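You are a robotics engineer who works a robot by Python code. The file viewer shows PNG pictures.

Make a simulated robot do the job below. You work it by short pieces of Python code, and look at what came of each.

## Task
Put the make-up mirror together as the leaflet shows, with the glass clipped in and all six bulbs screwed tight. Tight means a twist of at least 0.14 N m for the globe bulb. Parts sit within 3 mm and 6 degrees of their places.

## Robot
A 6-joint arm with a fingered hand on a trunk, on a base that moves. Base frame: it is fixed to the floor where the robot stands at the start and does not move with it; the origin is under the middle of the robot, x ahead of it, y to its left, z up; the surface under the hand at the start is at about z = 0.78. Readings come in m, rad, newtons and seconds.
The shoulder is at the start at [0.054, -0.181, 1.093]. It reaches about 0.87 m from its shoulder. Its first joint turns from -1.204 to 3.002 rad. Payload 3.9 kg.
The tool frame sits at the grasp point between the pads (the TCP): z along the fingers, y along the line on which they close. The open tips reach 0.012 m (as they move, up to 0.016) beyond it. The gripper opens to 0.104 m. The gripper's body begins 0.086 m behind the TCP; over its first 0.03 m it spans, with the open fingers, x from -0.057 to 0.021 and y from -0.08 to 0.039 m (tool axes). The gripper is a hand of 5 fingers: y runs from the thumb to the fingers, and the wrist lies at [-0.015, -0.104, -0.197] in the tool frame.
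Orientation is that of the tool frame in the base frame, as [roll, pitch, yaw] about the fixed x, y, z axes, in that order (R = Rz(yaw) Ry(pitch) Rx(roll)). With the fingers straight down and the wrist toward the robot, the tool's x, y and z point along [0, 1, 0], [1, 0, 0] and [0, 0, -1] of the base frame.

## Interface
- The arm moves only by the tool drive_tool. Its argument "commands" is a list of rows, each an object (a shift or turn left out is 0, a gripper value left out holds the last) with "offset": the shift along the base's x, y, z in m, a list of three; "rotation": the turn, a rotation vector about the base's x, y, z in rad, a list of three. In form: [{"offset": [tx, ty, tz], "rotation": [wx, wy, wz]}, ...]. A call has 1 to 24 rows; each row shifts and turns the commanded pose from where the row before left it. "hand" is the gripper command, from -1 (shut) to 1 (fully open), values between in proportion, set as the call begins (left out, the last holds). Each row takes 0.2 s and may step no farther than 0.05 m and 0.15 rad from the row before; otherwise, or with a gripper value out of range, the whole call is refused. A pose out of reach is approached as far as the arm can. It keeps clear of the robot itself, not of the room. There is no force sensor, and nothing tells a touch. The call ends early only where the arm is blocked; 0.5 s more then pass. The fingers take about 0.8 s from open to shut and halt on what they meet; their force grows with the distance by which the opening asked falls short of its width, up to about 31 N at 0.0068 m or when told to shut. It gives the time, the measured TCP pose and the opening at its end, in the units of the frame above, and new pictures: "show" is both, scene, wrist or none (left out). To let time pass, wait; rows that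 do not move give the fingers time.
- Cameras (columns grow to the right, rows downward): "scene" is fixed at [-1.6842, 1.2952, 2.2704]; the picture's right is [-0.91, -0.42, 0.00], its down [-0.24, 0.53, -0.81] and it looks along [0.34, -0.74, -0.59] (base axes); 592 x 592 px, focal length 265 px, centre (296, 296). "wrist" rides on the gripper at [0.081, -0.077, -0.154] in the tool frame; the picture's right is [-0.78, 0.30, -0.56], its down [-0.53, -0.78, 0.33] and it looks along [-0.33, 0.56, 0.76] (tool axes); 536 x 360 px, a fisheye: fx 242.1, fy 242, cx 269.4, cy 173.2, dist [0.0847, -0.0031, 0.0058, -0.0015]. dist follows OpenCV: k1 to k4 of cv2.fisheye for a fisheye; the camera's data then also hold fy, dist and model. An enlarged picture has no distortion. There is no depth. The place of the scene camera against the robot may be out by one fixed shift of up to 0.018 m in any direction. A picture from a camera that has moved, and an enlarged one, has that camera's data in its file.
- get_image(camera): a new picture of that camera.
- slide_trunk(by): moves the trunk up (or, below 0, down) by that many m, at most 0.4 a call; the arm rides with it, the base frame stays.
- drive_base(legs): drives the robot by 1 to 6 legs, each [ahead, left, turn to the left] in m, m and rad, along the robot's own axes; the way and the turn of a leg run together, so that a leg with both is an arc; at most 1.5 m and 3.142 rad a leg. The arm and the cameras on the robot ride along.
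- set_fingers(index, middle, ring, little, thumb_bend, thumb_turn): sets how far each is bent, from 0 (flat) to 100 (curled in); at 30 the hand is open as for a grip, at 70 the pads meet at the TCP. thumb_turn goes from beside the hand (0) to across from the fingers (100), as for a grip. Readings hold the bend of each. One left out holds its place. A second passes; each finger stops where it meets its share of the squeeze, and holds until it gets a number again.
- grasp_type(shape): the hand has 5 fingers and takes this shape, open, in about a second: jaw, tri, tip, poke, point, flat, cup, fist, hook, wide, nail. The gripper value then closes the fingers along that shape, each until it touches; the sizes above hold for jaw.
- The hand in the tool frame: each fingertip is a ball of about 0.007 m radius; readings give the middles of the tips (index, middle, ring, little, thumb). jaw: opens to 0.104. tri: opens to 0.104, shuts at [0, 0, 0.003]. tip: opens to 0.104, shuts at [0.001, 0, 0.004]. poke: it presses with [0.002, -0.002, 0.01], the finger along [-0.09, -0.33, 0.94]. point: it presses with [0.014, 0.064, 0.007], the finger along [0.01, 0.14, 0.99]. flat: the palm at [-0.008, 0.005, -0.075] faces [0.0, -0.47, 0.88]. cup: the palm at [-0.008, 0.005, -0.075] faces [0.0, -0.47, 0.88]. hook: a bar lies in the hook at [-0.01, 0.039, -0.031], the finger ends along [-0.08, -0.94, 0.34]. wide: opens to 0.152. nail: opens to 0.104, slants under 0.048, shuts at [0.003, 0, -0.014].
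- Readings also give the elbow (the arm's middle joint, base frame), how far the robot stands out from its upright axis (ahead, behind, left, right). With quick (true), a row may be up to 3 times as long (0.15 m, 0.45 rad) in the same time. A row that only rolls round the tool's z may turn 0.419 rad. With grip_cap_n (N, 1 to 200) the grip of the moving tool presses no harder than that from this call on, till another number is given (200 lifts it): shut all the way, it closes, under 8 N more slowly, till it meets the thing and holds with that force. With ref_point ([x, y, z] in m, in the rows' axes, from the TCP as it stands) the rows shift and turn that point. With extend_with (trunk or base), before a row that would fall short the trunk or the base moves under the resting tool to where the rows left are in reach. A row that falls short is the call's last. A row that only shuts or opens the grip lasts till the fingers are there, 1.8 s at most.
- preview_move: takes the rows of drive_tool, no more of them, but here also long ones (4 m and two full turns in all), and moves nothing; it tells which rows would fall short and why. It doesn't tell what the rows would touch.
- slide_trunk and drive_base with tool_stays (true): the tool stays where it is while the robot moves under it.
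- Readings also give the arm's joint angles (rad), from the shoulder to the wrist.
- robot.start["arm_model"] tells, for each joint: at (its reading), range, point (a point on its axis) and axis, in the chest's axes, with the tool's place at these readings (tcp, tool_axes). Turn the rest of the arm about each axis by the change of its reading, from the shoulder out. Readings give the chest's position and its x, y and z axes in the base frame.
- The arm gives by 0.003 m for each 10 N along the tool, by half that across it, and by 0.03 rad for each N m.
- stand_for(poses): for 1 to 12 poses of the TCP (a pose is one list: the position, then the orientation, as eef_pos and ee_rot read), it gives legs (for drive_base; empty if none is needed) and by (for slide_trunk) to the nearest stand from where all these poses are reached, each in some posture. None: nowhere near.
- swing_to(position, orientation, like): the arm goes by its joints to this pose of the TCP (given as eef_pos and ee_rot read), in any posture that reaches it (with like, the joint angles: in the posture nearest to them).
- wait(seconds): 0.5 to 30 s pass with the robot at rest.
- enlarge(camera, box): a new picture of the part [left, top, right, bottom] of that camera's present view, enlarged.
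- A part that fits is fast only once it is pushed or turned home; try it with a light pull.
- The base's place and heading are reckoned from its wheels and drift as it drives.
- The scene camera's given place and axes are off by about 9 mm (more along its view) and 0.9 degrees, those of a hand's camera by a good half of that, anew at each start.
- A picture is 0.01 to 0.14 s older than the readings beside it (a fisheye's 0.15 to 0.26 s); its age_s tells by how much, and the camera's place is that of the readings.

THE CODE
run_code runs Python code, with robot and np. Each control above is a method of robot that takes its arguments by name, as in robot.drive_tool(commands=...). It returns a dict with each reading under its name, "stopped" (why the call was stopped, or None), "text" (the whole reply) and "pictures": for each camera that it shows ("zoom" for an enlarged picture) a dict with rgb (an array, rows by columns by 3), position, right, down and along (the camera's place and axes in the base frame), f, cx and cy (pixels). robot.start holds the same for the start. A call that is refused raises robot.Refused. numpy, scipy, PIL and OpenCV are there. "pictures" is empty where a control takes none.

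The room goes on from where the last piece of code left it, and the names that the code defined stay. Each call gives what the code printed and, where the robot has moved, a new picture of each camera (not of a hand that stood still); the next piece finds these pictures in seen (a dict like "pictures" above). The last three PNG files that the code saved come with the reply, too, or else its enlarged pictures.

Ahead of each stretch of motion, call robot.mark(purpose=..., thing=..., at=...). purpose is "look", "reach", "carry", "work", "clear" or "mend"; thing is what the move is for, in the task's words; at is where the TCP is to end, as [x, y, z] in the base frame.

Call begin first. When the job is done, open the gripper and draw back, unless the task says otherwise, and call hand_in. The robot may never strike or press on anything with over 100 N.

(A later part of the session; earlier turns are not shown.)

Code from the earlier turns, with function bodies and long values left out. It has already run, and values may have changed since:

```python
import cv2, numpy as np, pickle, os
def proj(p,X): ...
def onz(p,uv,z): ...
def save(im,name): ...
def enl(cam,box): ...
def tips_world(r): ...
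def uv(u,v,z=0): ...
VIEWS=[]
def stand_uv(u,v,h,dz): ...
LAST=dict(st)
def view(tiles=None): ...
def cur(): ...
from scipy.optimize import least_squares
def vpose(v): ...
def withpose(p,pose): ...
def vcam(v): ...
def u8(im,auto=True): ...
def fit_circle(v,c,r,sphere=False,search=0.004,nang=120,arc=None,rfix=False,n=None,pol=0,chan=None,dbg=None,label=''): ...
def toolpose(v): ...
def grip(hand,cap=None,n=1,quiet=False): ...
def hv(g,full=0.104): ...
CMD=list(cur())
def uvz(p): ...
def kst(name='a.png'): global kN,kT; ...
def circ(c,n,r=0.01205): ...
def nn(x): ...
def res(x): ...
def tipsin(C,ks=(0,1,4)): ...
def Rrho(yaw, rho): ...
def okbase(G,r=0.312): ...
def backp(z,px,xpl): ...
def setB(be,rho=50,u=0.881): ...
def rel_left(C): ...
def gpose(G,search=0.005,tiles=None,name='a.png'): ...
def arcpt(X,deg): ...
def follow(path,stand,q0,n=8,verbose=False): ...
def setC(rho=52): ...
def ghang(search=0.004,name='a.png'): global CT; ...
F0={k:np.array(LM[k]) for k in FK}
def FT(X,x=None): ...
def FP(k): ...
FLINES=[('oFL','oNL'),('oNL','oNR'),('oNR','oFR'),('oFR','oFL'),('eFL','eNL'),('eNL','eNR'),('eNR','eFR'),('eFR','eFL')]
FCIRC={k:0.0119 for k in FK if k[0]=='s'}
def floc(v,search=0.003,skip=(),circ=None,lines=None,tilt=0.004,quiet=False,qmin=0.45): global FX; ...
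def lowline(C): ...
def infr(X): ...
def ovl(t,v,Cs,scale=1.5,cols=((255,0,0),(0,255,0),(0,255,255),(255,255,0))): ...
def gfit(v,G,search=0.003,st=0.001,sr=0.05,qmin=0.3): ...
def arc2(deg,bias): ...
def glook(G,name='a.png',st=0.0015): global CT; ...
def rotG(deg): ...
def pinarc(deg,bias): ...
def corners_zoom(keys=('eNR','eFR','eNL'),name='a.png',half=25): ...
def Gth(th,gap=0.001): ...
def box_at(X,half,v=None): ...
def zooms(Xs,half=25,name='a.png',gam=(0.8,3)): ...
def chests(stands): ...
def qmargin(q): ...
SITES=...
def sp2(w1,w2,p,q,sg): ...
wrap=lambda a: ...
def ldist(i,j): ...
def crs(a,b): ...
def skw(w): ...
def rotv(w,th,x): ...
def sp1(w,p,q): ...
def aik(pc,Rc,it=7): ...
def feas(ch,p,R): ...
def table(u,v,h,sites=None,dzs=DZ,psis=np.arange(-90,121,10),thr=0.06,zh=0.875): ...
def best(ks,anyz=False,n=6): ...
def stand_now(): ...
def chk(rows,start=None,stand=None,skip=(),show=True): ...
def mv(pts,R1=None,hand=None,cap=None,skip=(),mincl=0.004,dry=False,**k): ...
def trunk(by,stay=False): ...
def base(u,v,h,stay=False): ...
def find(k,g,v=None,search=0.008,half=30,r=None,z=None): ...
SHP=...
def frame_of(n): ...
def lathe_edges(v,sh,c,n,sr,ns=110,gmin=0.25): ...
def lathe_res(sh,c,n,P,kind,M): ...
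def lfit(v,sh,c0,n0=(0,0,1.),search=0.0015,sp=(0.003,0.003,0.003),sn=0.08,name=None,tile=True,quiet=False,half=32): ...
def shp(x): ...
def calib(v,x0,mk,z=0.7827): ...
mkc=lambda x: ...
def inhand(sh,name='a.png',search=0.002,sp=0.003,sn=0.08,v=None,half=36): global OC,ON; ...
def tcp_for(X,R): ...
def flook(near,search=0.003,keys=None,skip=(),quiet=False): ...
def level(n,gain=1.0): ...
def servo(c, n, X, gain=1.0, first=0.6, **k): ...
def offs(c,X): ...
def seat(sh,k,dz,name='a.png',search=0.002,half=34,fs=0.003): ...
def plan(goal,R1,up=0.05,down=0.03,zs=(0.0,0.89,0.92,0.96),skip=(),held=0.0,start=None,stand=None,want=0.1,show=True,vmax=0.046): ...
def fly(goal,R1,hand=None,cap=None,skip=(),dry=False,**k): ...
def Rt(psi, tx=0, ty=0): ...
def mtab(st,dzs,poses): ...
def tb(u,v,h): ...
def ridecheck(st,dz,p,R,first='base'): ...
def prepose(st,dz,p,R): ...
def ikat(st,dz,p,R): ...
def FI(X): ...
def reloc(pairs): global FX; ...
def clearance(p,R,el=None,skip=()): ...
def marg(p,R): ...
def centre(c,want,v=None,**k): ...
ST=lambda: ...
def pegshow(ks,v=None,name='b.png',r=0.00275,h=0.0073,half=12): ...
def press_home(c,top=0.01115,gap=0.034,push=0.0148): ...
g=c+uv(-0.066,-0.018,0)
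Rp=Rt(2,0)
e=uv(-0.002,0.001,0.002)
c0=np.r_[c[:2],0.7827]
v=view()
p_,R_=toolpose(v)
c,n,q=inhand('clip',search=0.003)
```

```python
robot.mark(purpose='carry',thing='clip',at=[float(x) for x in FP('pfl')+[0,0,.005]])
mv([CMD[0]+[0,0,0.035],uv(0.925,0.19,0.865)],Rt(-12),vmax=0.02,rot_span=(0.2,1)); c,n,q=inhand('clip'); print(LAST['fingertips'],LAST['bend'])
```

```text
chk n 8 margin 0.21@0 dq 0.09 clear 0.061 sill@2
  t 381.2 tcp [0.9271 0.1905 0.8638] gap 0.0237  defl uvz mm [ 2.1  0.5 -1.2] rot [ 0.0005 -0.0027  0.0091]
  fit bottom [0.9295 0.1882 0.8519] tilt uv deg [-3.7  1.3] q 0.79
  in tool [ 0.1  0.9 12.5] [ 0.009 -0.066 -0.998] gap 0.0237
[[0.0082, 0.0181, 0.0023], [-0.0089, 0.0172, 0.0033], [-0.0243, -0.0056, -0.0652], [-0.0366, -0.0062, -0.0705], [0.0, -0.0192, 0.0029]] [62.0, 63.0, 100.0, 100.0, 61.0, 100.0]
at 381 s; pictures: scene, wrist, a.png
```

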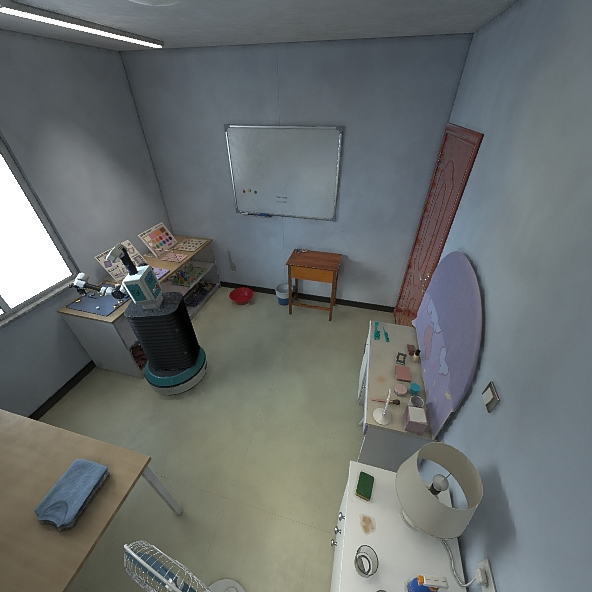

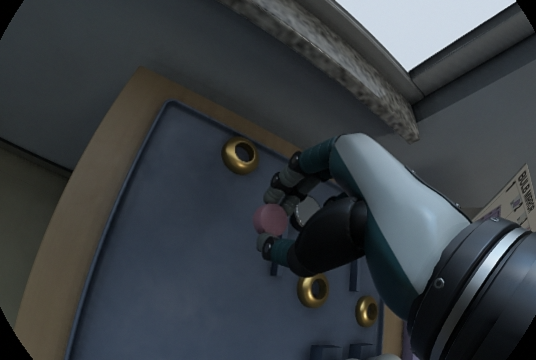

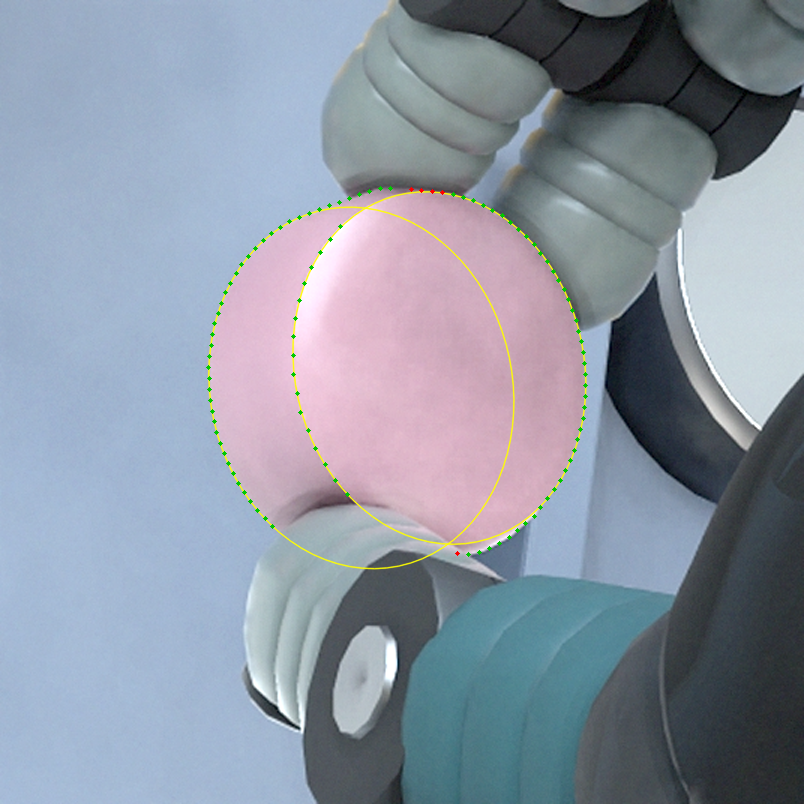

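```python
v=VIEWS[-1]; RG={}
for k,px in [('rA',(241,155)),('rC',(314,290)),('rD',(368,310))]: RG[k]=find(k,onz(vcam(v),px,0.7976),v=v,search=0.004)
R=Rt(-45,-3); G=tcp_for(FP('pfl')+uv(0.0003,-0.0006,.016),R)-uv(0.0025,-0.001,-0.002)
mv([uv(0.885,0.0,0.885),uv(0.845,-0.2,0.875),G+[0,0,0.02],G],R,vmax=0.04,blend=0.05,rot_span=(0,0.7))
v=flook(FP('pfl'),search=.004,skip=('pfr',)); c,n,q=inhand('clip',v=v); pegshow(['pfl'])
```

```text
rA (array([1.0123, 0.2049, 0.7976]), 'r 13.06 q 0.51')
  rC (array([0.8848, 0.081 , 0.7976]), 'r 12.44 q 0.63')
  rD (array([ 0.8656, -0.0319,  0.7976]), 'r 13.34 q 0.37')
  chk n 14 margin 0.25@8 dq 0.12 clear 0.037 b3@5
  t 384.5 tcp [ 0.836  -0.2817  0.8397] gap 0.0245  defl uvz mm [ 2.7 -0.4 -2.1] rot [-0.0027  0.0016  0.0041]
frame ['sLf', 'oFRoFL'] rms 0.21 shift uvz mm [-19.5 -27.1  -1.8] rot deg [-0.03  0.06 -1.93]
  fit bottom [ 0.837  -0.2841  0.825 ] tilt uv deg [-2.4  1.3] q 0.76
  in tool [-0.1  1.6 13.1] [-0.015 -0.097 -0.995] gap 0.0245
at 384 s; pictures: scene, wrist, a.png, b.png
```

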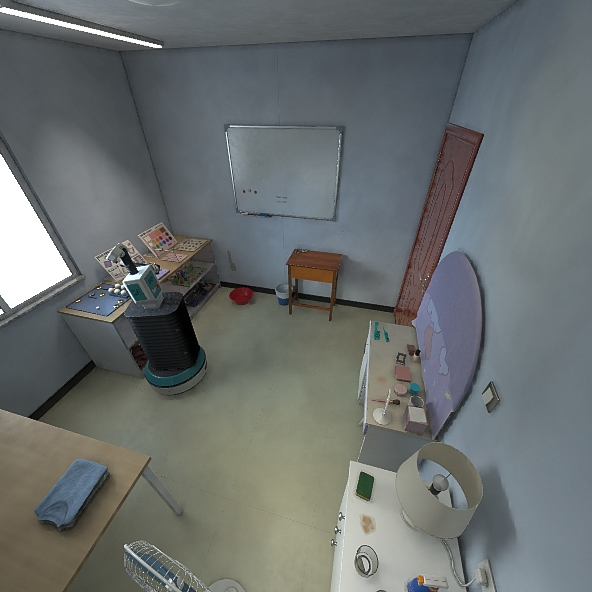

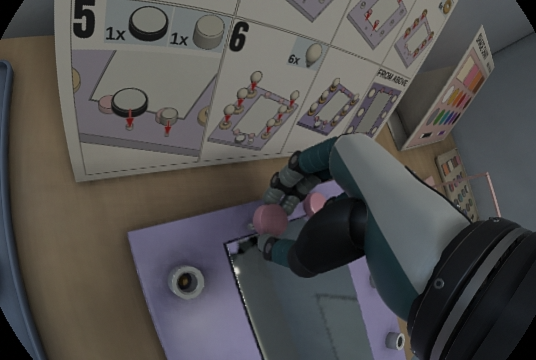

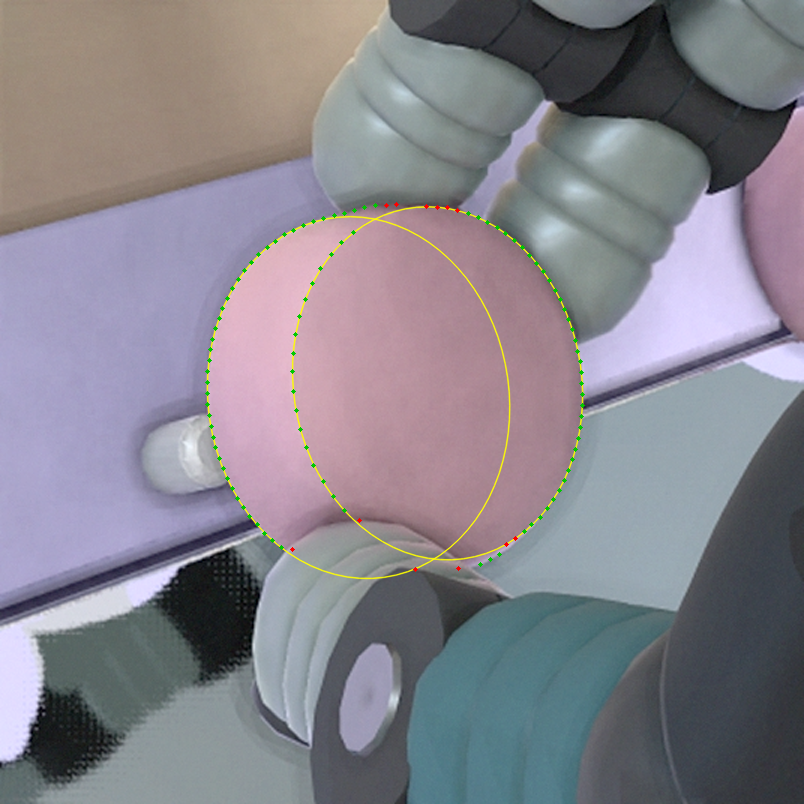

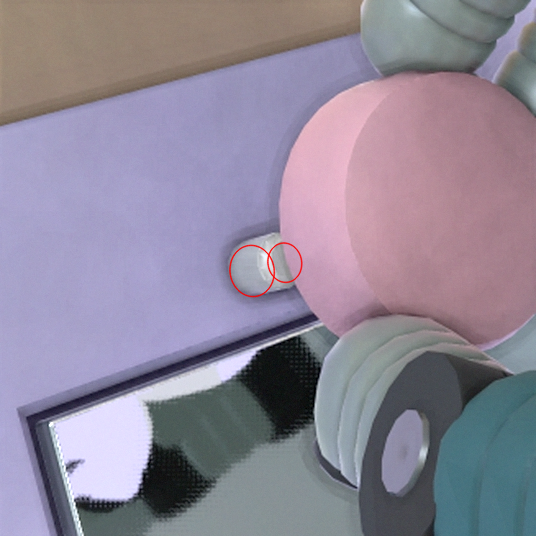

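```python
print(FLINES,FCIRC)
v['tiles']+=[enl('wrist',b) for b in([110,200,230,320],[120,260,220,360],[200,220,300,320],[360,290,430,360])]
for i in range(2): floc(v,search=0.002,circ={k:FCIRC[k] for k in('sLf','sRm','sRn')},lines=FLINES,qmin=0.4)
pegshow(['pfl']); print(uvz(c-FP('pfl')))
```

```text
[('oFL', 'oNL'), ('oNL', 'oNR'), ('oNR', 'oFR'), ('oFR', 'oFL'), ('eFL', 'eNL'), ('eNL', 'eNR'), ('eNR', 'eFR'), ('eFR', 'eFL')] {'sLf': 0.0119, 'sLm': 0.0119, 'sLn': 0.0119, 'sRf': 0.0119, 'sRm': 0.0119, 'sRn': 0.0119, 'pnl': 0.0026, 'pnr': 0.0026, 'pfl': 0.0026, 'pfr': 0.0026, 'k1': 0.0047}
frame ['sLf', 'oFRoFL', 'eNReFR', 'eFReFL'] rms 1.00 shift uvz mm [-19.4 -26.9  -1.4] rot deg [-0.11 -0.11 -1.96]
frame ['sLf', 'oFRoFL', 'eNReFR', 'eFReFL'] rms 1.01 shift uvz mm [-19.4 -26.9  -1.4] rot deg [-0.12 -0.14 -1.96]
[ 0.001  -0.0051  0.0155]
at 384 s; pictures: b.png
```

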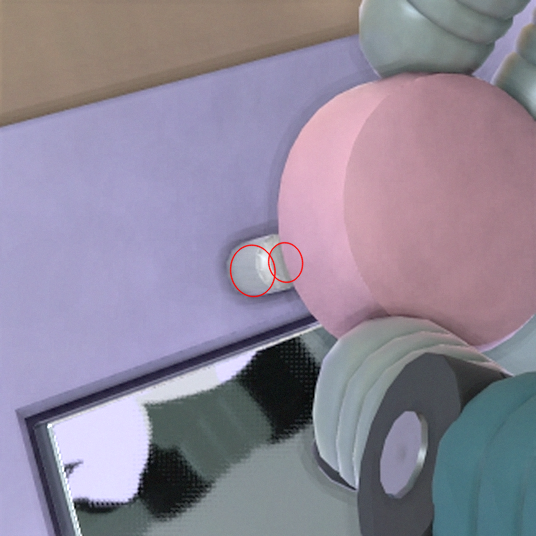

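```python
servo(c,n,FP('pfl')+uv(0.0003,-0.0005,.003),vmax=0.01)
v=flook(FP('pfl'),search=.003,skip=('pfr','pfl')); c,n,q=inhand('clip',v=v); d=c-FP('pfl'); print('err',(uvz(d)*1000).round(2))
```

```text
chk n 2 margin 0.41@0 dq 0.05 clear 0.050 leaflet@2
  t 385.3 tcp [ 0.8364 -0.2774  0.8266] gap 0.0245  defl uvz mm [ 3.3 -0.5 -2.8] rot [-0.0069 -0.003   0.0039]
frame ['sLf'] rms 0.00 shift uvz mm [-19.5 -27.5   0. ] rot deg [-0.   -0.   -1.98]
  fit bottom [ 0.8369 -0.2793  0.8143] tilt uv deg [ 0.1 -0.3] q 0.77
  in tool [ 0.1  1.4 12.9] [-0.019 -0.089 -0.996] gap 0.0245
err [1.06 0.33 3.62]
at 385 s; pictures: scene, wrist, a.png
```

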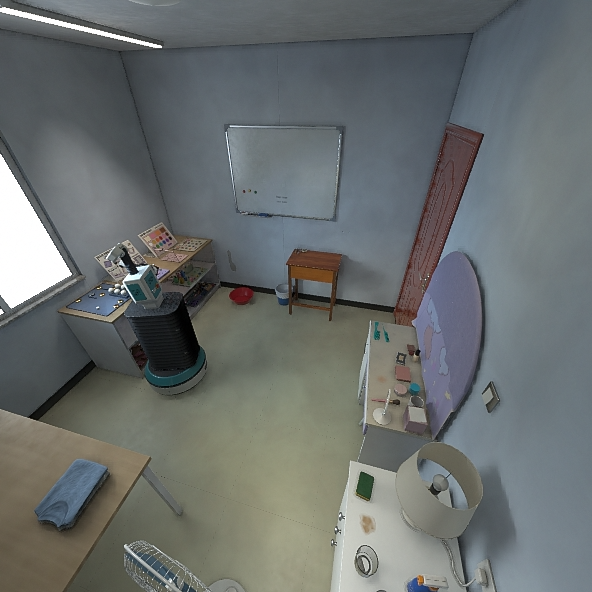

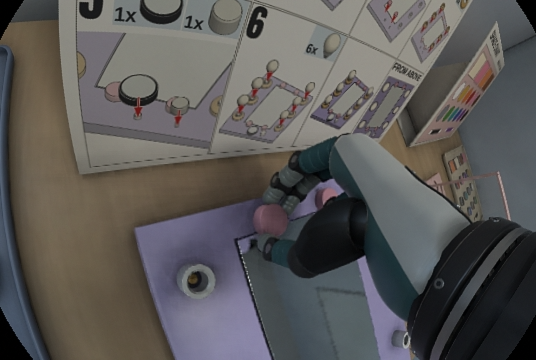

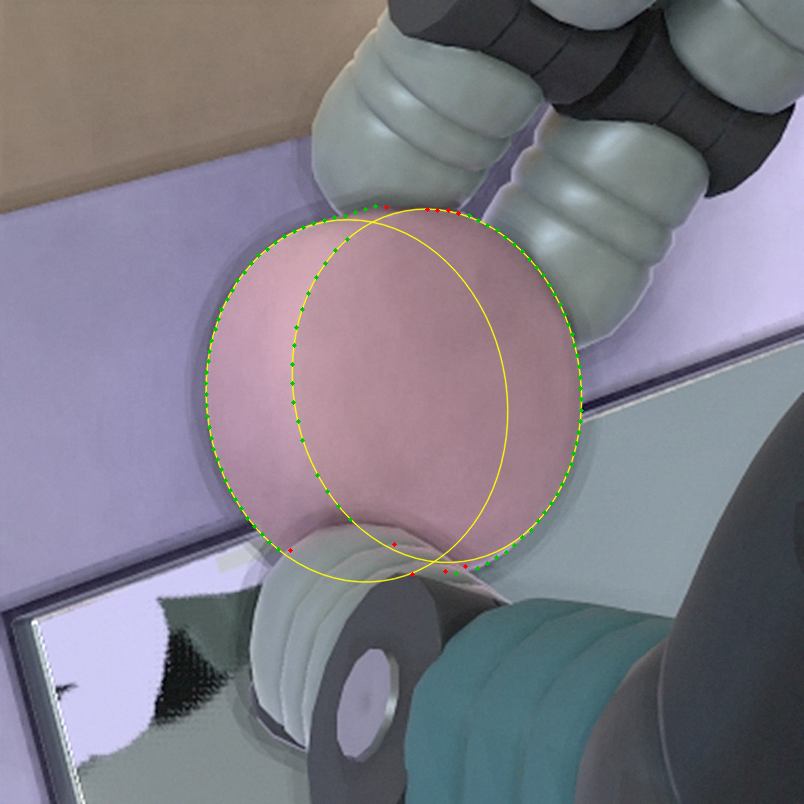

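```python
robot.mark(purpose='work',thing='clip',at=[float(x) for x in CMD[0]-[0,0,.012]])
mv([CMD[0]+uv(-0.0008,-0.0009,-0.001),CMD[0]+uv(-0.0008,-0.0009,-0.012)],vmax=0.004,blend=0.001)
c,n,q=seat('clip','pfl',0.0073); p_,R_=toolpose(VIEWS[-1]); print(((c-p_)@R_*1000).round(1),LAST['fingertips'])
```

```text
chk n 5 margin 0.46@1 dq 0.01 clear 0.045 leaflet@5
  t 386.7 tcp [ 0.8359 -0.2794  0.8171] gap 0.021  defl uvz mm [ 3.5 -1.5 -0.3] rot [-0.0083 -0.003   0.0049]
frame ['sLf'] rms 0.00 shift uvz mm [-19.1 -28.1  -0. ] rot deg [-0.    0.   -2.02]
  fit bottom [ 0.8367 -0.2815  0.8035] tilt uv deg [-1.7  1.5] q 0.72
  seat: du 0.47 dv -1.21 dz 0.10 mm, tilt 2.3 deg
[ 0.2  1.6 14. ] [[0.0087, 0.017, 0.004], [-0.0096, 0.0159, 0.0043], [-0.0245, -0.0057, -0.0667], [-0.0359, -0.006, -0.0711], [-0.0004, -0.0183, 0.0031]]
at 387 s; pictures: scene, wrist, a.png
```

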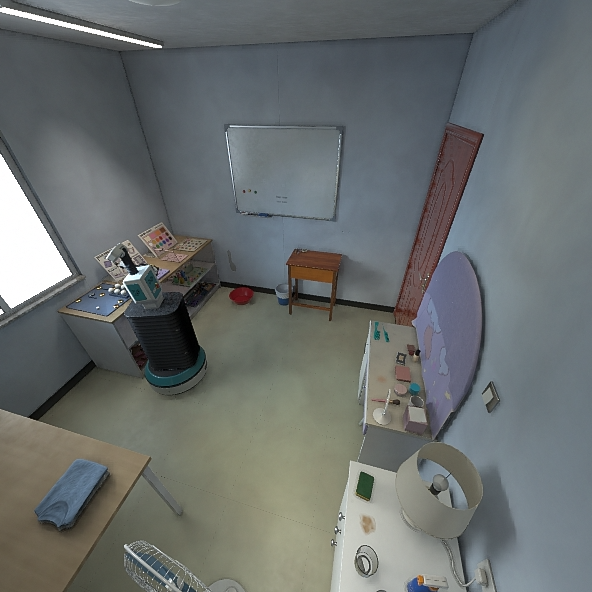

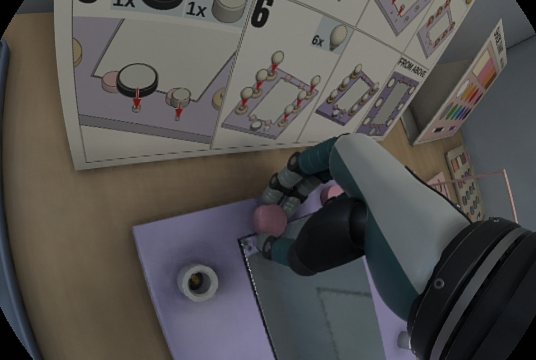

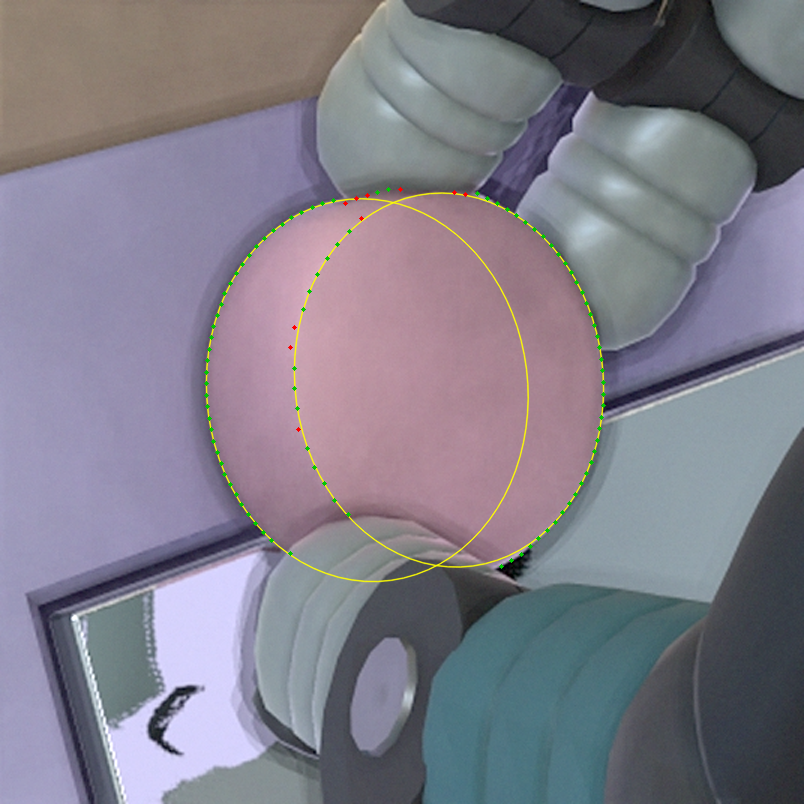

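```python
def press_home(c,top=0.01115,gap=0.034,push=0.0135,R=None):
    p_,R_=toolpose(VIEWS[-1]); d=c+[0,0,top+0.0175]-p_+R_@np.array([0,0.001,0])
    grip(hv(gap),12,quiet=True); mv([CMD[0]+[0,0,d[2]*0.8],CMD[0]+d],R,vmax=0.012,blend=0.002); z0=cur()[0][2]-CMD[0][2]
    grip(-1,12,quiet=True); mv(CMD[0]-[0,0,push],vmax=0.005); print('  force about %.0f N'%((cur()[0][2]-CMD[0][2]-z0)*3300))
press_home(c,R=Rt(-45)); view(); zooms([FP('pfl')+[0,0,.003]],half=34,name='b.png')
```

```text
chk n 2 margin 0.41@2 dq 0.07 clear 0.046 leaflet@0
  t 388.9 tcp [ 0.8363 -0.2801  0.8305] gap 0.0368  defl uvz mm [ 3.  -1.2 -1.4] rot [-0.0039 -0.0025  0.0041]
  chk n 5 margin 0.41@0 dq 0.01 clear 0.048 leaflet@5
  t 392.5 tcp [ 0.8362 -0.2804  0.8261] gap 0.0  defl uvz mm [ 2.9 -1.6  7.7] rot [-0.0075 -0.0103  0.0061]
  force about 30 N
at 392 s; pictures: scene, wrist, b.png
```

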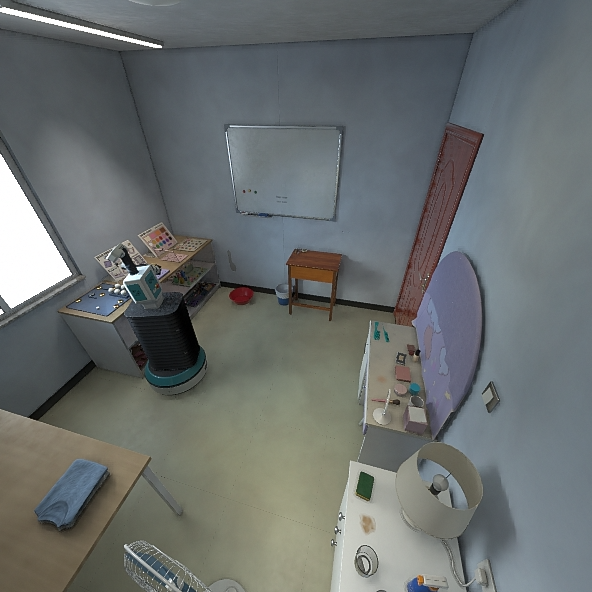

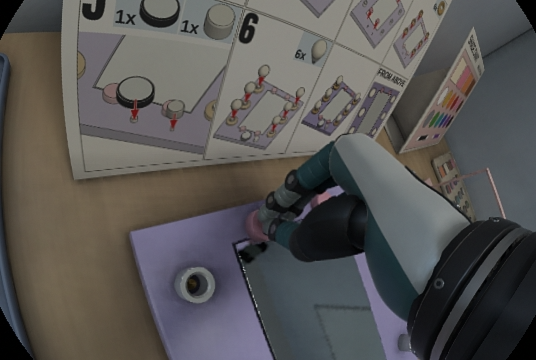

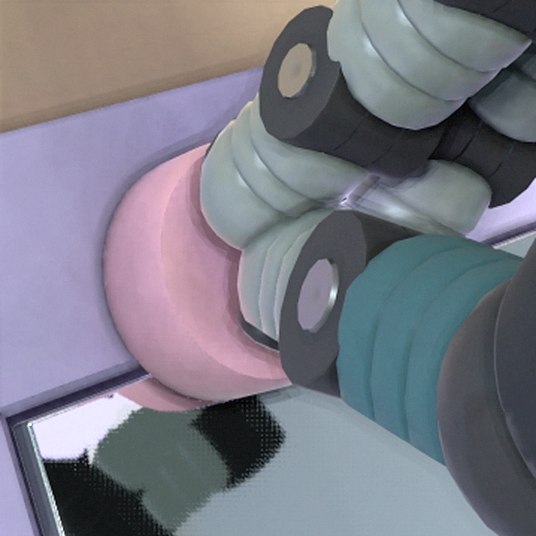

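```python
def rtab(st,dzs,sites,psis=np.arange(-90,121,10),tx=0,ty=0,thr=0.07,dzh=0.05):
    ch=chests(np.array([stand_uv(*st,d) for d in dzs])); print('base',np.round(st,3),'tx',tx,'ty',ty,' psi from',psis[0]); print('     '+' '.join(('%-'+str(len(psis))+'s')%('dz %.2f'%d) for d in dzs))
    for k in sites:
        X=site(k); M=np.array([np.minimum(feas(ch,X,Rt(ps,tx,ty))[0],feas(ch,X+[0,0,dzh],Rt(ps,tx,ty))[0]) for ps in psis]).T
        print('%-4s'%k,' '.join(''.join(('0' if p==0 else '#') if x>thr else ('|' if p==0 else '.') for x,p in zip(r,psis)) for r in M))
def site(k): return FP(k)*[1,1,0]+[0,0,0.817] if k in F0 else FT(uv(*SITES[k],0.796))
SITES['rX']=(0.95,0.234); SITES['rY']=(0.96,0.07)
rtab(ST(),[0.0,0.035,0.08,0.13,0.18,0.24],['rA','rX','rB','rY','rC','rD','rE','rF','blk','sil','sLf','sRf','sLm','sRm','sLn','sRn','k1','k2'])
rtab(ST(),[0.0,0.035,0.08,0.13],['rA','rB','rC','rD','sLf','sRf'],ty=12)
```

```text
base [ 0.192  0.211 18.306] tx 0 ty 0  psi from -90
     dz 0.00                dz 0.04                dz 0.08                dz 0.13                dz 0.18                dz 0.24               
rA   .........|............ .........|............ .........|............ .........|............ .........|............ .........|............
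rX   ....##...|....###..... .....####0######...... .......##0####........ .........|............ .........|............ .........|............
rB   .....####0##.......... .......##0#........... .........|............ .........|............ .........|............ .........|............
rY   ..##.....|....##...... ...####..|.####....... ....#####0####........ .......##0#........... .........|............ .........|............
rC   .........|........#... ##.......|......###... .#####...|..######.... ..#######0######...... .....####0#####....... ........#0##..........
rD   .........|.......#.... .........|....#####... ###......|########.... #########0######...... ..#######0#####....... .....####0###.........
rE   .........|.......#.... .........|......####.. .........|....#######. .........|..#########. .........|..#########. .........|..##########
rF   .........|............ .........|............ .........|............ .........|......###... .........|......####.. .........|.......#####
blk  ....##...|..###....... .....####0####........ .......##0##.......... .........|............ .........|............ .........|............
sil  .........|............ .........|............ .........|.....#...... .........|.....######. .........|.....####### .........|.....#####..
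sLf  ....#....|....###..... ....##...|...####..... #########0######...... #########0#####....... #########0####........ ..#######0##..........
sRf  #####...#|............ .#######.|............ ...####..|............ .........|............ .........|............ .........|............
sLm  .........|............ .........|.........#.. ..#......|........##.. .####....|......####.. ########.|...#####.... #########0######......
sRm  .........|............ .........|............ .........|............ ##.......|............ #########|............ ....##...|............
sLn  .........|............ .........|............ .........|............ .........|............ ###......|.........### #######..|......######
sRn  .........|............ .........|............ .........|............ .........|............ .........|............ ####.....0............
k1   .........|............ .........|............ .........|............ .........|............ .........|...........# .........|......###...
k2   .........|............ .........|............ .........|............ .........|............ .........|............ .........|............
base [ 0.192  0.211 18.306] tx 0 ty 12  psi from -90
     dz 0.00                dz 0.04                dz 0.08                dz 0.13               
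rA   ......###0............ .........|............ .........|............ .........|............
rB   ..###..##0#........... ....#####0............ .........|............ .........|............
rC   .........|......##.... .........|....###..... ###......|.#####...... .########0####........
rD   .........|.....##..... .........|..#####..... #......##0######...... #########0####........
sLf  ..#......|..####...... ..##.....|..###....... ######...|####........ #########0###.........
sRf  ##.....#.|............ ###...#..|............ ######...|............ .........|............
at 392 s; pictures: none, as the robot has not moved
```

```python
robot.mark(purpose='clear',thing='clip',at=[float(x) for x in CMD[0]+[0,0,.05]])
mv(CMD[0]+[0,0,0.05],vmax=0.025); seat('clip','pfl',0.0073,name='b.png')
Rd=Rt(3,18,0); c=np.r_[uv(1.018,0.204)[:2],0.7827]; T=c+uv(-0.012,0,0.052); print(marg(c+[0,0,0.02],Rd))
robot.mark(purpose='reach',thing='collar',at=[float(c[0]),float(c[1]),0.806])
mv([uv(0.86,-0.16,0.885),uv(0.9,0.0,0.885),T+uv(-0.03,-0.01,0.03),T],Rd,cap=8,vmax=0.046,blend=0.05,rot_span=(0.1,0.9))
v=view(); zooms([c+[0,0,.007]],half=45,name='a.png',gam=(0.7,6))
```

```text
chk n 3 margin 0.36@3 dq 0.04 clear 0.048 leaflet@0
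  t 393.6 tcp [ 0.8356 -0.2797  0.866 ] gap 0.0  defl uvz mm [ 2.3 -0.9 -2.4] rot [-0.0032  0.001   0.0031]
frame ['sLf', 'oFRoFL'] rms 0.11 shift uvz mm [-18.4 -28.1   0.7] rot deg [ 0.02 -0.03 -1.96]
  fit bottom [ 0.8373 -0.281   0.8034] tilt uv deg [0.2 0.2] q 0.95
  seat: du 0.34 dv -0.76 dz -0.74 mm, tilt 0.4 deg
0.24
  chk n 13 margin 0.35@13 dq 0.20 clear 0.029 b3@8
  t 396.6 tcp [1.0085 0.2026 0.8339] gap 0.0  defl uvz mm [ 2.5 -1.4 -0.8] rot [-0.003  -0.0006  0.0033]
at 397 s; pictures: scene, wrist, b.png, a.png
```

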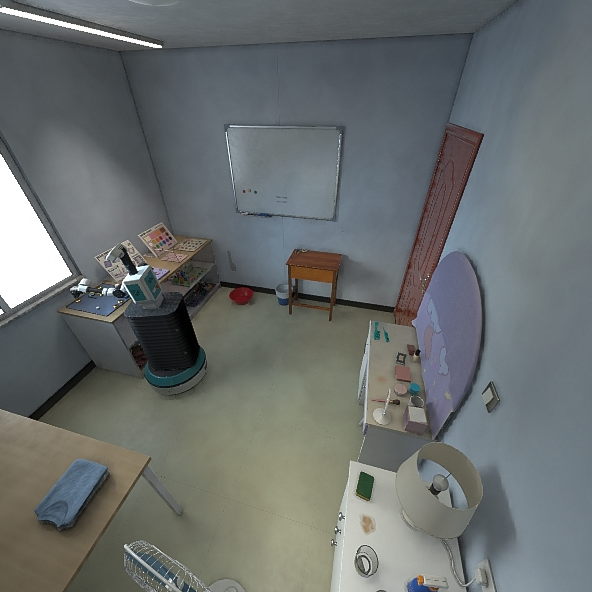

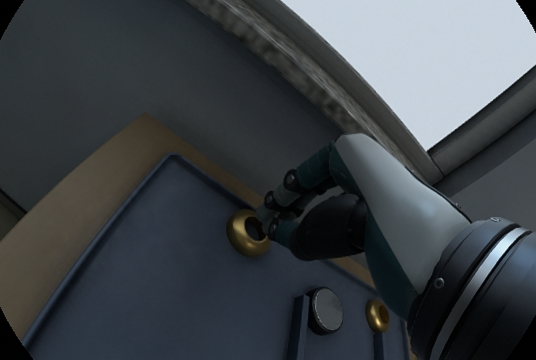

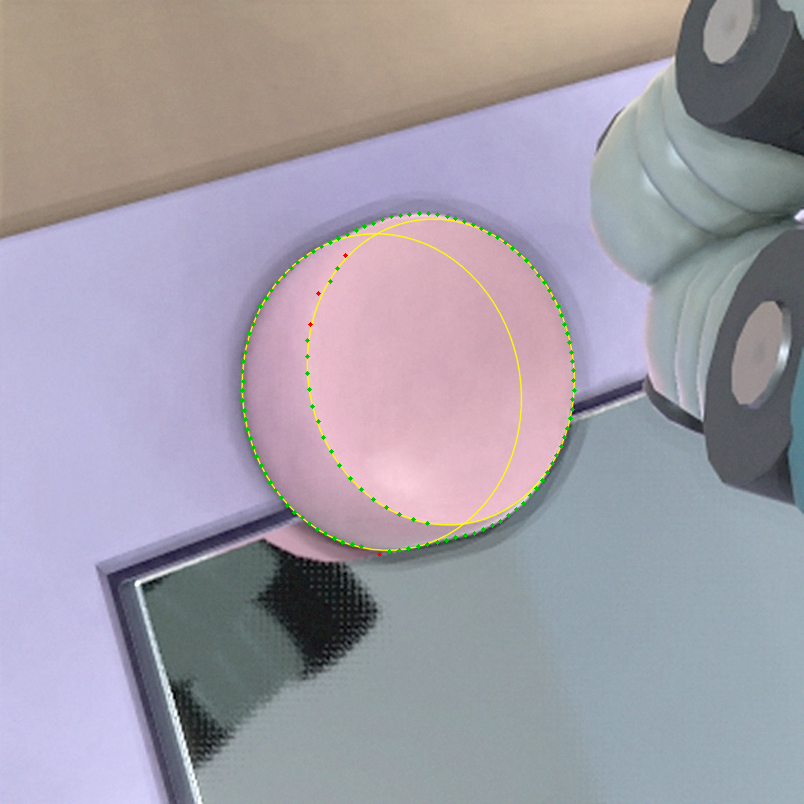

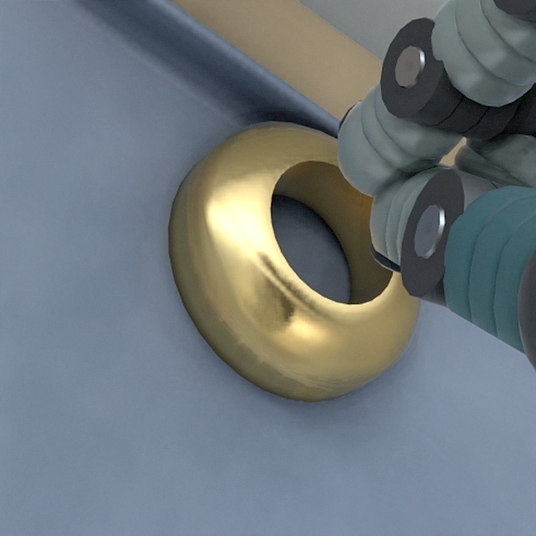

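```python
SHP['ring']={'prof':[(0.025,0),(0.025,0.004),(0.023,0.009),(0.018,0.0135),(0.01285,0.0149)],'top':(0.01285,0.0149),'col':(0.5,0.5,-1),'thr':0,'full':True}
c,n,q=lfit(v,'ring',c,search=0.005,name='a.png',half=40,sn=0.01)
iv=[i for i,w in enumerate(VIEWS) if abs(w['r']['time']-331.8)<0.2]; print(iv); w=VIEWS[iv[0]]
z=withpose(w['tiles'][-1],vpose(w)); im=cv2.resize(u8(z['rgb'].astype(float)**0.7*5.5),None,fx=2,fy=2,interpolation=cv2.INTER_CUBIC)
A=np.linspace(0,2*np.pi,120); D=np.c_[np.cos(A),np.sin(A),0*A]; cw=fit_circle(w,uv(1.0213,0.2024,0.7976),0.01285,search=0.003,rfix=True); print(cw and (uvz(cw['c']),cw['q']))
for r_,zz in SHP['ring']['prof']: cv2.polylines(im,[np.round((proj(z,(cw['c'] if cw else uv(1.0213,0.2024,0.7976))+[0,0,zz-0.0149]+D*r_)*2-0.5)*16).astype(np.int32)],False,(255,0,0),1,cv2.LINE_AA,4)
save(im[200:950,0:500],'b.png')
```

```text
fit bottom [1.0334 0.1926 0.7717] tilt uv deg [-4.9  1.5] q 0.30
[149]
(array([1.0204, 0.2005, 0.7976]), np.float64(0.7083333333333334))
at 397 s; pictures: a.png, b.png
```

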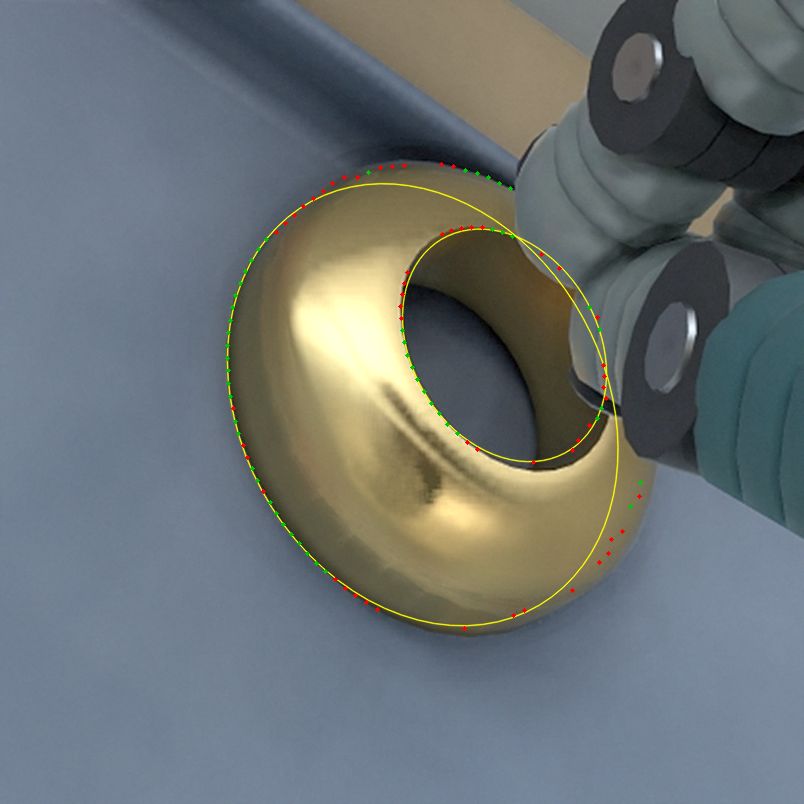

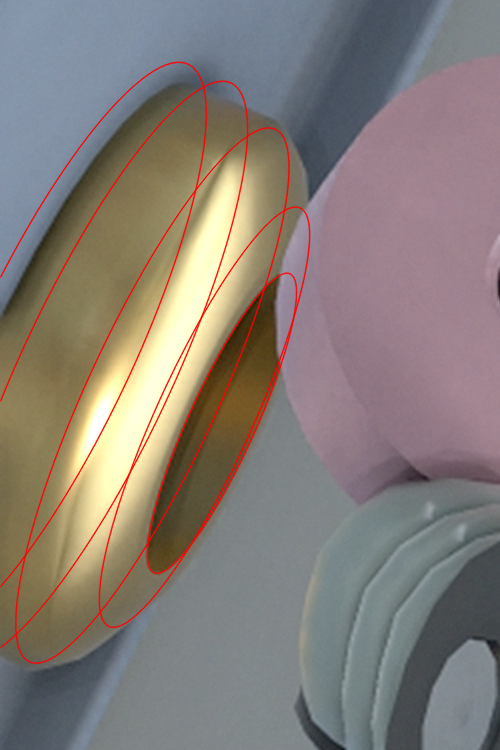

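```python
def mkr(x): return {'prof':[(x[0],0),(x[1],x[2]),(x[1],x[3]),(x[4],x[5]),(x[6],x[7])],'top':(x[6],x[7]),'col':(0.5,0.5,-1),'thr':0,'full':True}
xr=np.array([0.0232,0.0243,0.002,0.007,0.021,0.012,0.01285,0.0149]); xr0=xr.copy(); up=np.array([0,0,1.])
f1=fit_circle(v,uv(1.019,0.203,0.7976),0.01285,search=0.004,rfix=True); print(uvz(f1['c']),f1['q'])
cs_=[f1['c']-[0,0,0.0149],cw['c']-[0,0,0.0149]]; vs=[v,w]; c00=[a.copy() for a in cs_]
for sr in(0.002,0.0012,0.0006,0.0004):
    E=[lathe_edges(a,mkr(xr),b,up,sr) for a,b in zip(vs,cs_)]
    f=lambda y:np.concatenate([lathe_res(mkr(y[6:]),y[3*i:3*i+3],up,vpose(vs[i])[0],E[i][0],E[i][1])/0.00008 for i in(0,1)]+[(y[6:]-xr0)/0.002,[(y[2]-0.7827)/0.0005,(y[5]-0.7827)/0.0005]])
    s=least_squares(f,np.r_[cs_[0],cs_[1],xr],loss='cauchy',x_scale=0.001); cs_=[s.x[:3],s.x[3:6]]; xr=s.x[6:]; print((xr*1000).round(2),[uvz(a).round(4) for a in cs_],(np.abs(s.fun)<2).mean().round(2))
SHP['ring']=mkr(xr); c,n,q=lfit(v,'ring',cs_[0],search=0.001,name='a.png',half=40)
im=cv2.resize(u8(z['rgb'].astype(float)**0.7*5.5),None,fx=2,fy=2,interpolation=cv2.INTER_CUBIC)
for r_,zz in SHP['ring']['prof']: cv2.polylines(im,[np.round((proj(z,cs_[1]+[0,0,zz]+D*r_)*2-0.5)*16).astype(np.int32)],False,(255,0,0),1,cv2.LINE_AA,4)
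save(im[200:950,0:500],'b.png')
```

```text
[1.0202 0.1992 0.7976] 0.3333333333333333
[23.47 23.63  0.21  6.64 21.52 11.15 12.84 14.11] [array([1.0223, 0.1983, 0.783 ]), array([1.0242, 0.2012, 0.7826])] 0.73
[23.71 23.75  0.05  7.28 21.75 10.79 12.98 14.05] [array([1.0228, 0.198 , 0.7826]), array([1.0239, 0.201 , 0.7828])] 0.75
[23.76 23.77  2.02  6.88 22.11 10.32 12.96 13.94] [array([1.0228, 0.198 , 0.7827]), array([1.0224, 0.2007, 0.7832])] 0.8
[23.76 23.76  2.04  7.07 22.05 10.35 12.97 13.94] [array([1.0228, 0.198 , 0.7827]), array([1.0225, 0.2007, 0.7832])] 0.84
  fit bottom [1.0228 0.1981 0.7827] tilt uv deg [-0.  -0.2] q 0.68
at 397 s; pictures: a.png, b.png
```

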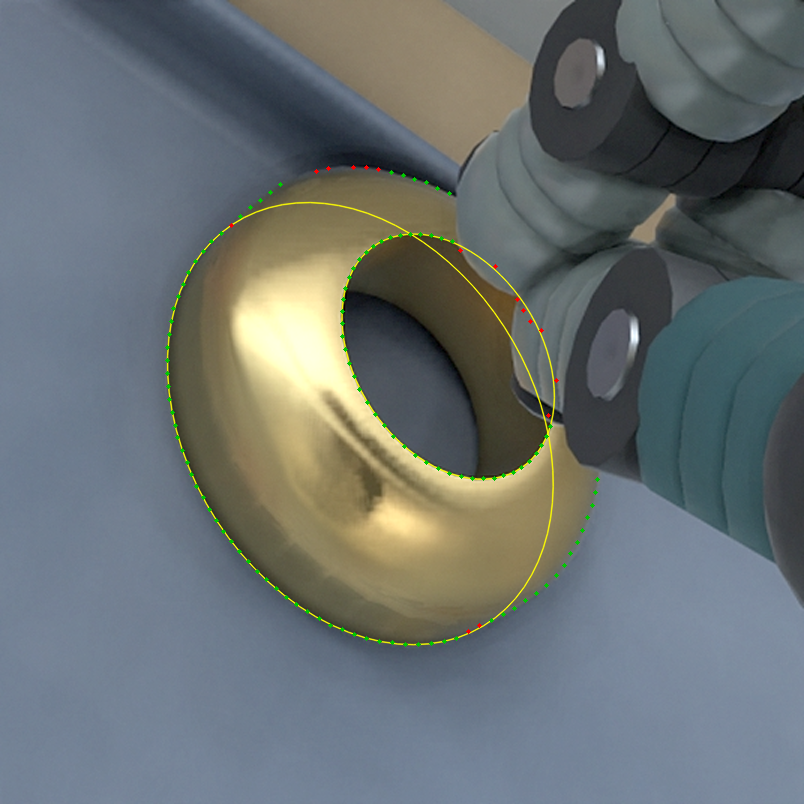

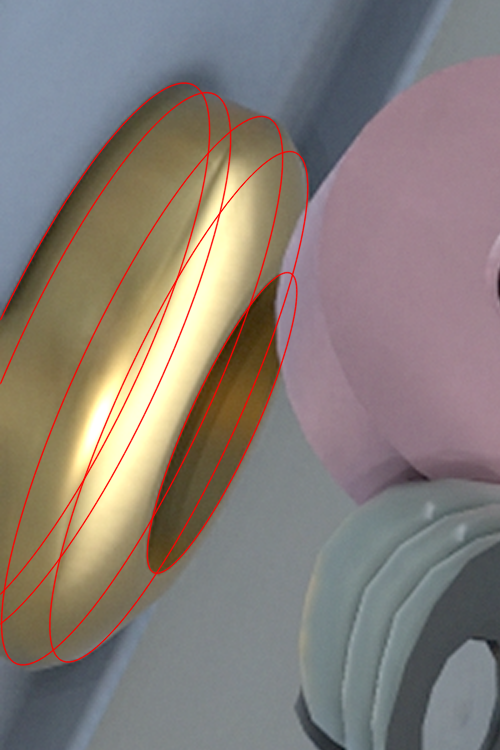

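```python
tp=tips_world(LAST)[[0,1]].mean(0); d=c+uv(0.001,0,0.0205)-tp; print(uvz(d))
robot.mark(purpose='work',thing='collar',at=[float(x) for x in uv(0.945,0.2,0.806)])
mv([CMD[0]+d+[0,0,0.008],CMD[0]+d,CMD[0]+d+uv(-0.075,0,0.0005)],vmax=0.009,blend=0.002)
v=view(); g=c+uv(-0.073,0,0); c,n,q=lfit(v,'ring',g,search=0.005,name='a.png',half=50); print([uvz(x-c).round(4) for x in tips_world(LAST)[[0,1,4]]])
```

```text
[ 0.0123 -0.0052 -0.0282]
  chk n 14 margin 0.26@4 dq 0.07 clear 0.033 sill@3
  t 399.8 tcp [0.9474 0.1986 0.8081] gap 0.0  defl uvz mm [ 4.1 -0.3  1.1] rot [-0.0056 -0.0077  0.0014]
  fit bottom [0.9511 0.199  0.7831] tilt uv deg [ 0.2 -0.2] q 0.57
[array([-0.0008,  0.0092,  0.0218]), array([-0.0006, -0.0086,  0.0232]), array([-0.0067, -0.0012,  0.0217])]
at 400 s; pictures: scene, wrist, a.png
```

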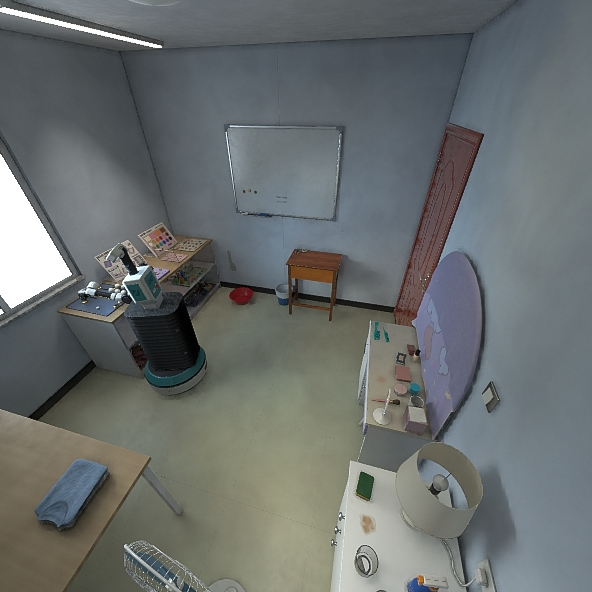

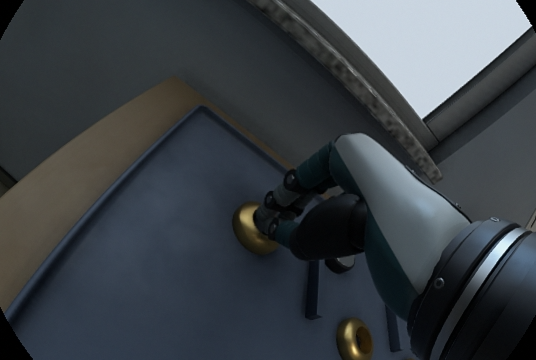

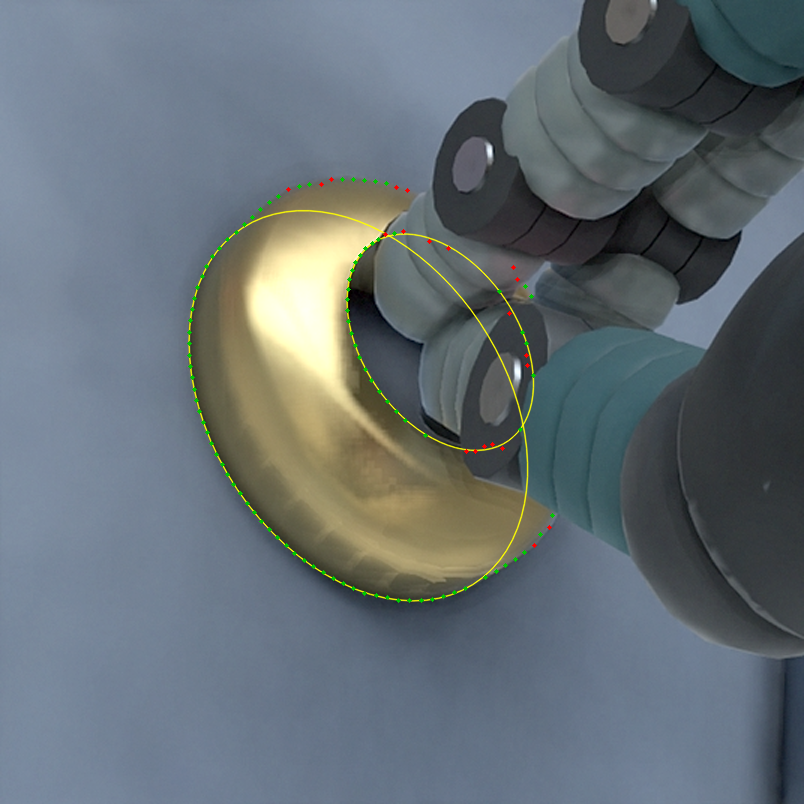

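```python
robot.mark(purpose='reach',thing='collar',at=[float(x) for x in c+[0,0,0.0125]])
Rp=Rt(-5,0); e=uv(-0.0035,0.001,0.002); c0=np.r_[c[:2],0.7827]
mv(CMD[0]+[0,0,0.014],vmax=0.014)
mv([c0+e+[0,0,0.038],c0+e+[0,0,0.019]],Rp,hand=hv(0.06),cap=12,vmax=0.008,blend=0.004,rot_span=(0,0.5))
v=view(); c,n,q=lfit(v,'ring',c0,search=0.004,name='a.png',half=50); p_,R_=toolpose(v); print(((c-p_)@R_*1000).round(1),LAST['fingertips'])
```

```text
chk n 2 margin 0.31@0 dq 0.02 clear 0.054 b3@0
  t 400.7 tcp [0.9474 0.1981 0.8192] gap 0.0  defl uvz mm [ 4.1 -0.8 -1.8] rot [-0.0019 -0.0015  0.0023]
  chk n 7 margin 0.31@0 dq 0.12 clear 0.058 b3@0
  t 402.4 tcp [0.95   0.1985 0.8038] gap 0.0609  defl uvz mm [ 2.4 -1.5  0.1] rot [-0.0051 -0.0012  0.006 ]
  fit bottom [0.9494 0.1966 0.7834] tilt uv deg [ 0.3 -0.3] q 0.87
[ 0.5 -2.4 19.9] [[0.009, 0.0366, 0.0033], [-0.009, 0.0364, 0.0041], [-0.0256, -0.0075, -0.0555], [-0.0361, -0.0081, -0.0628], [0.0, -0.0383, 0.0032]]
at 402 s; pictures: scene, wrist, a.png
```

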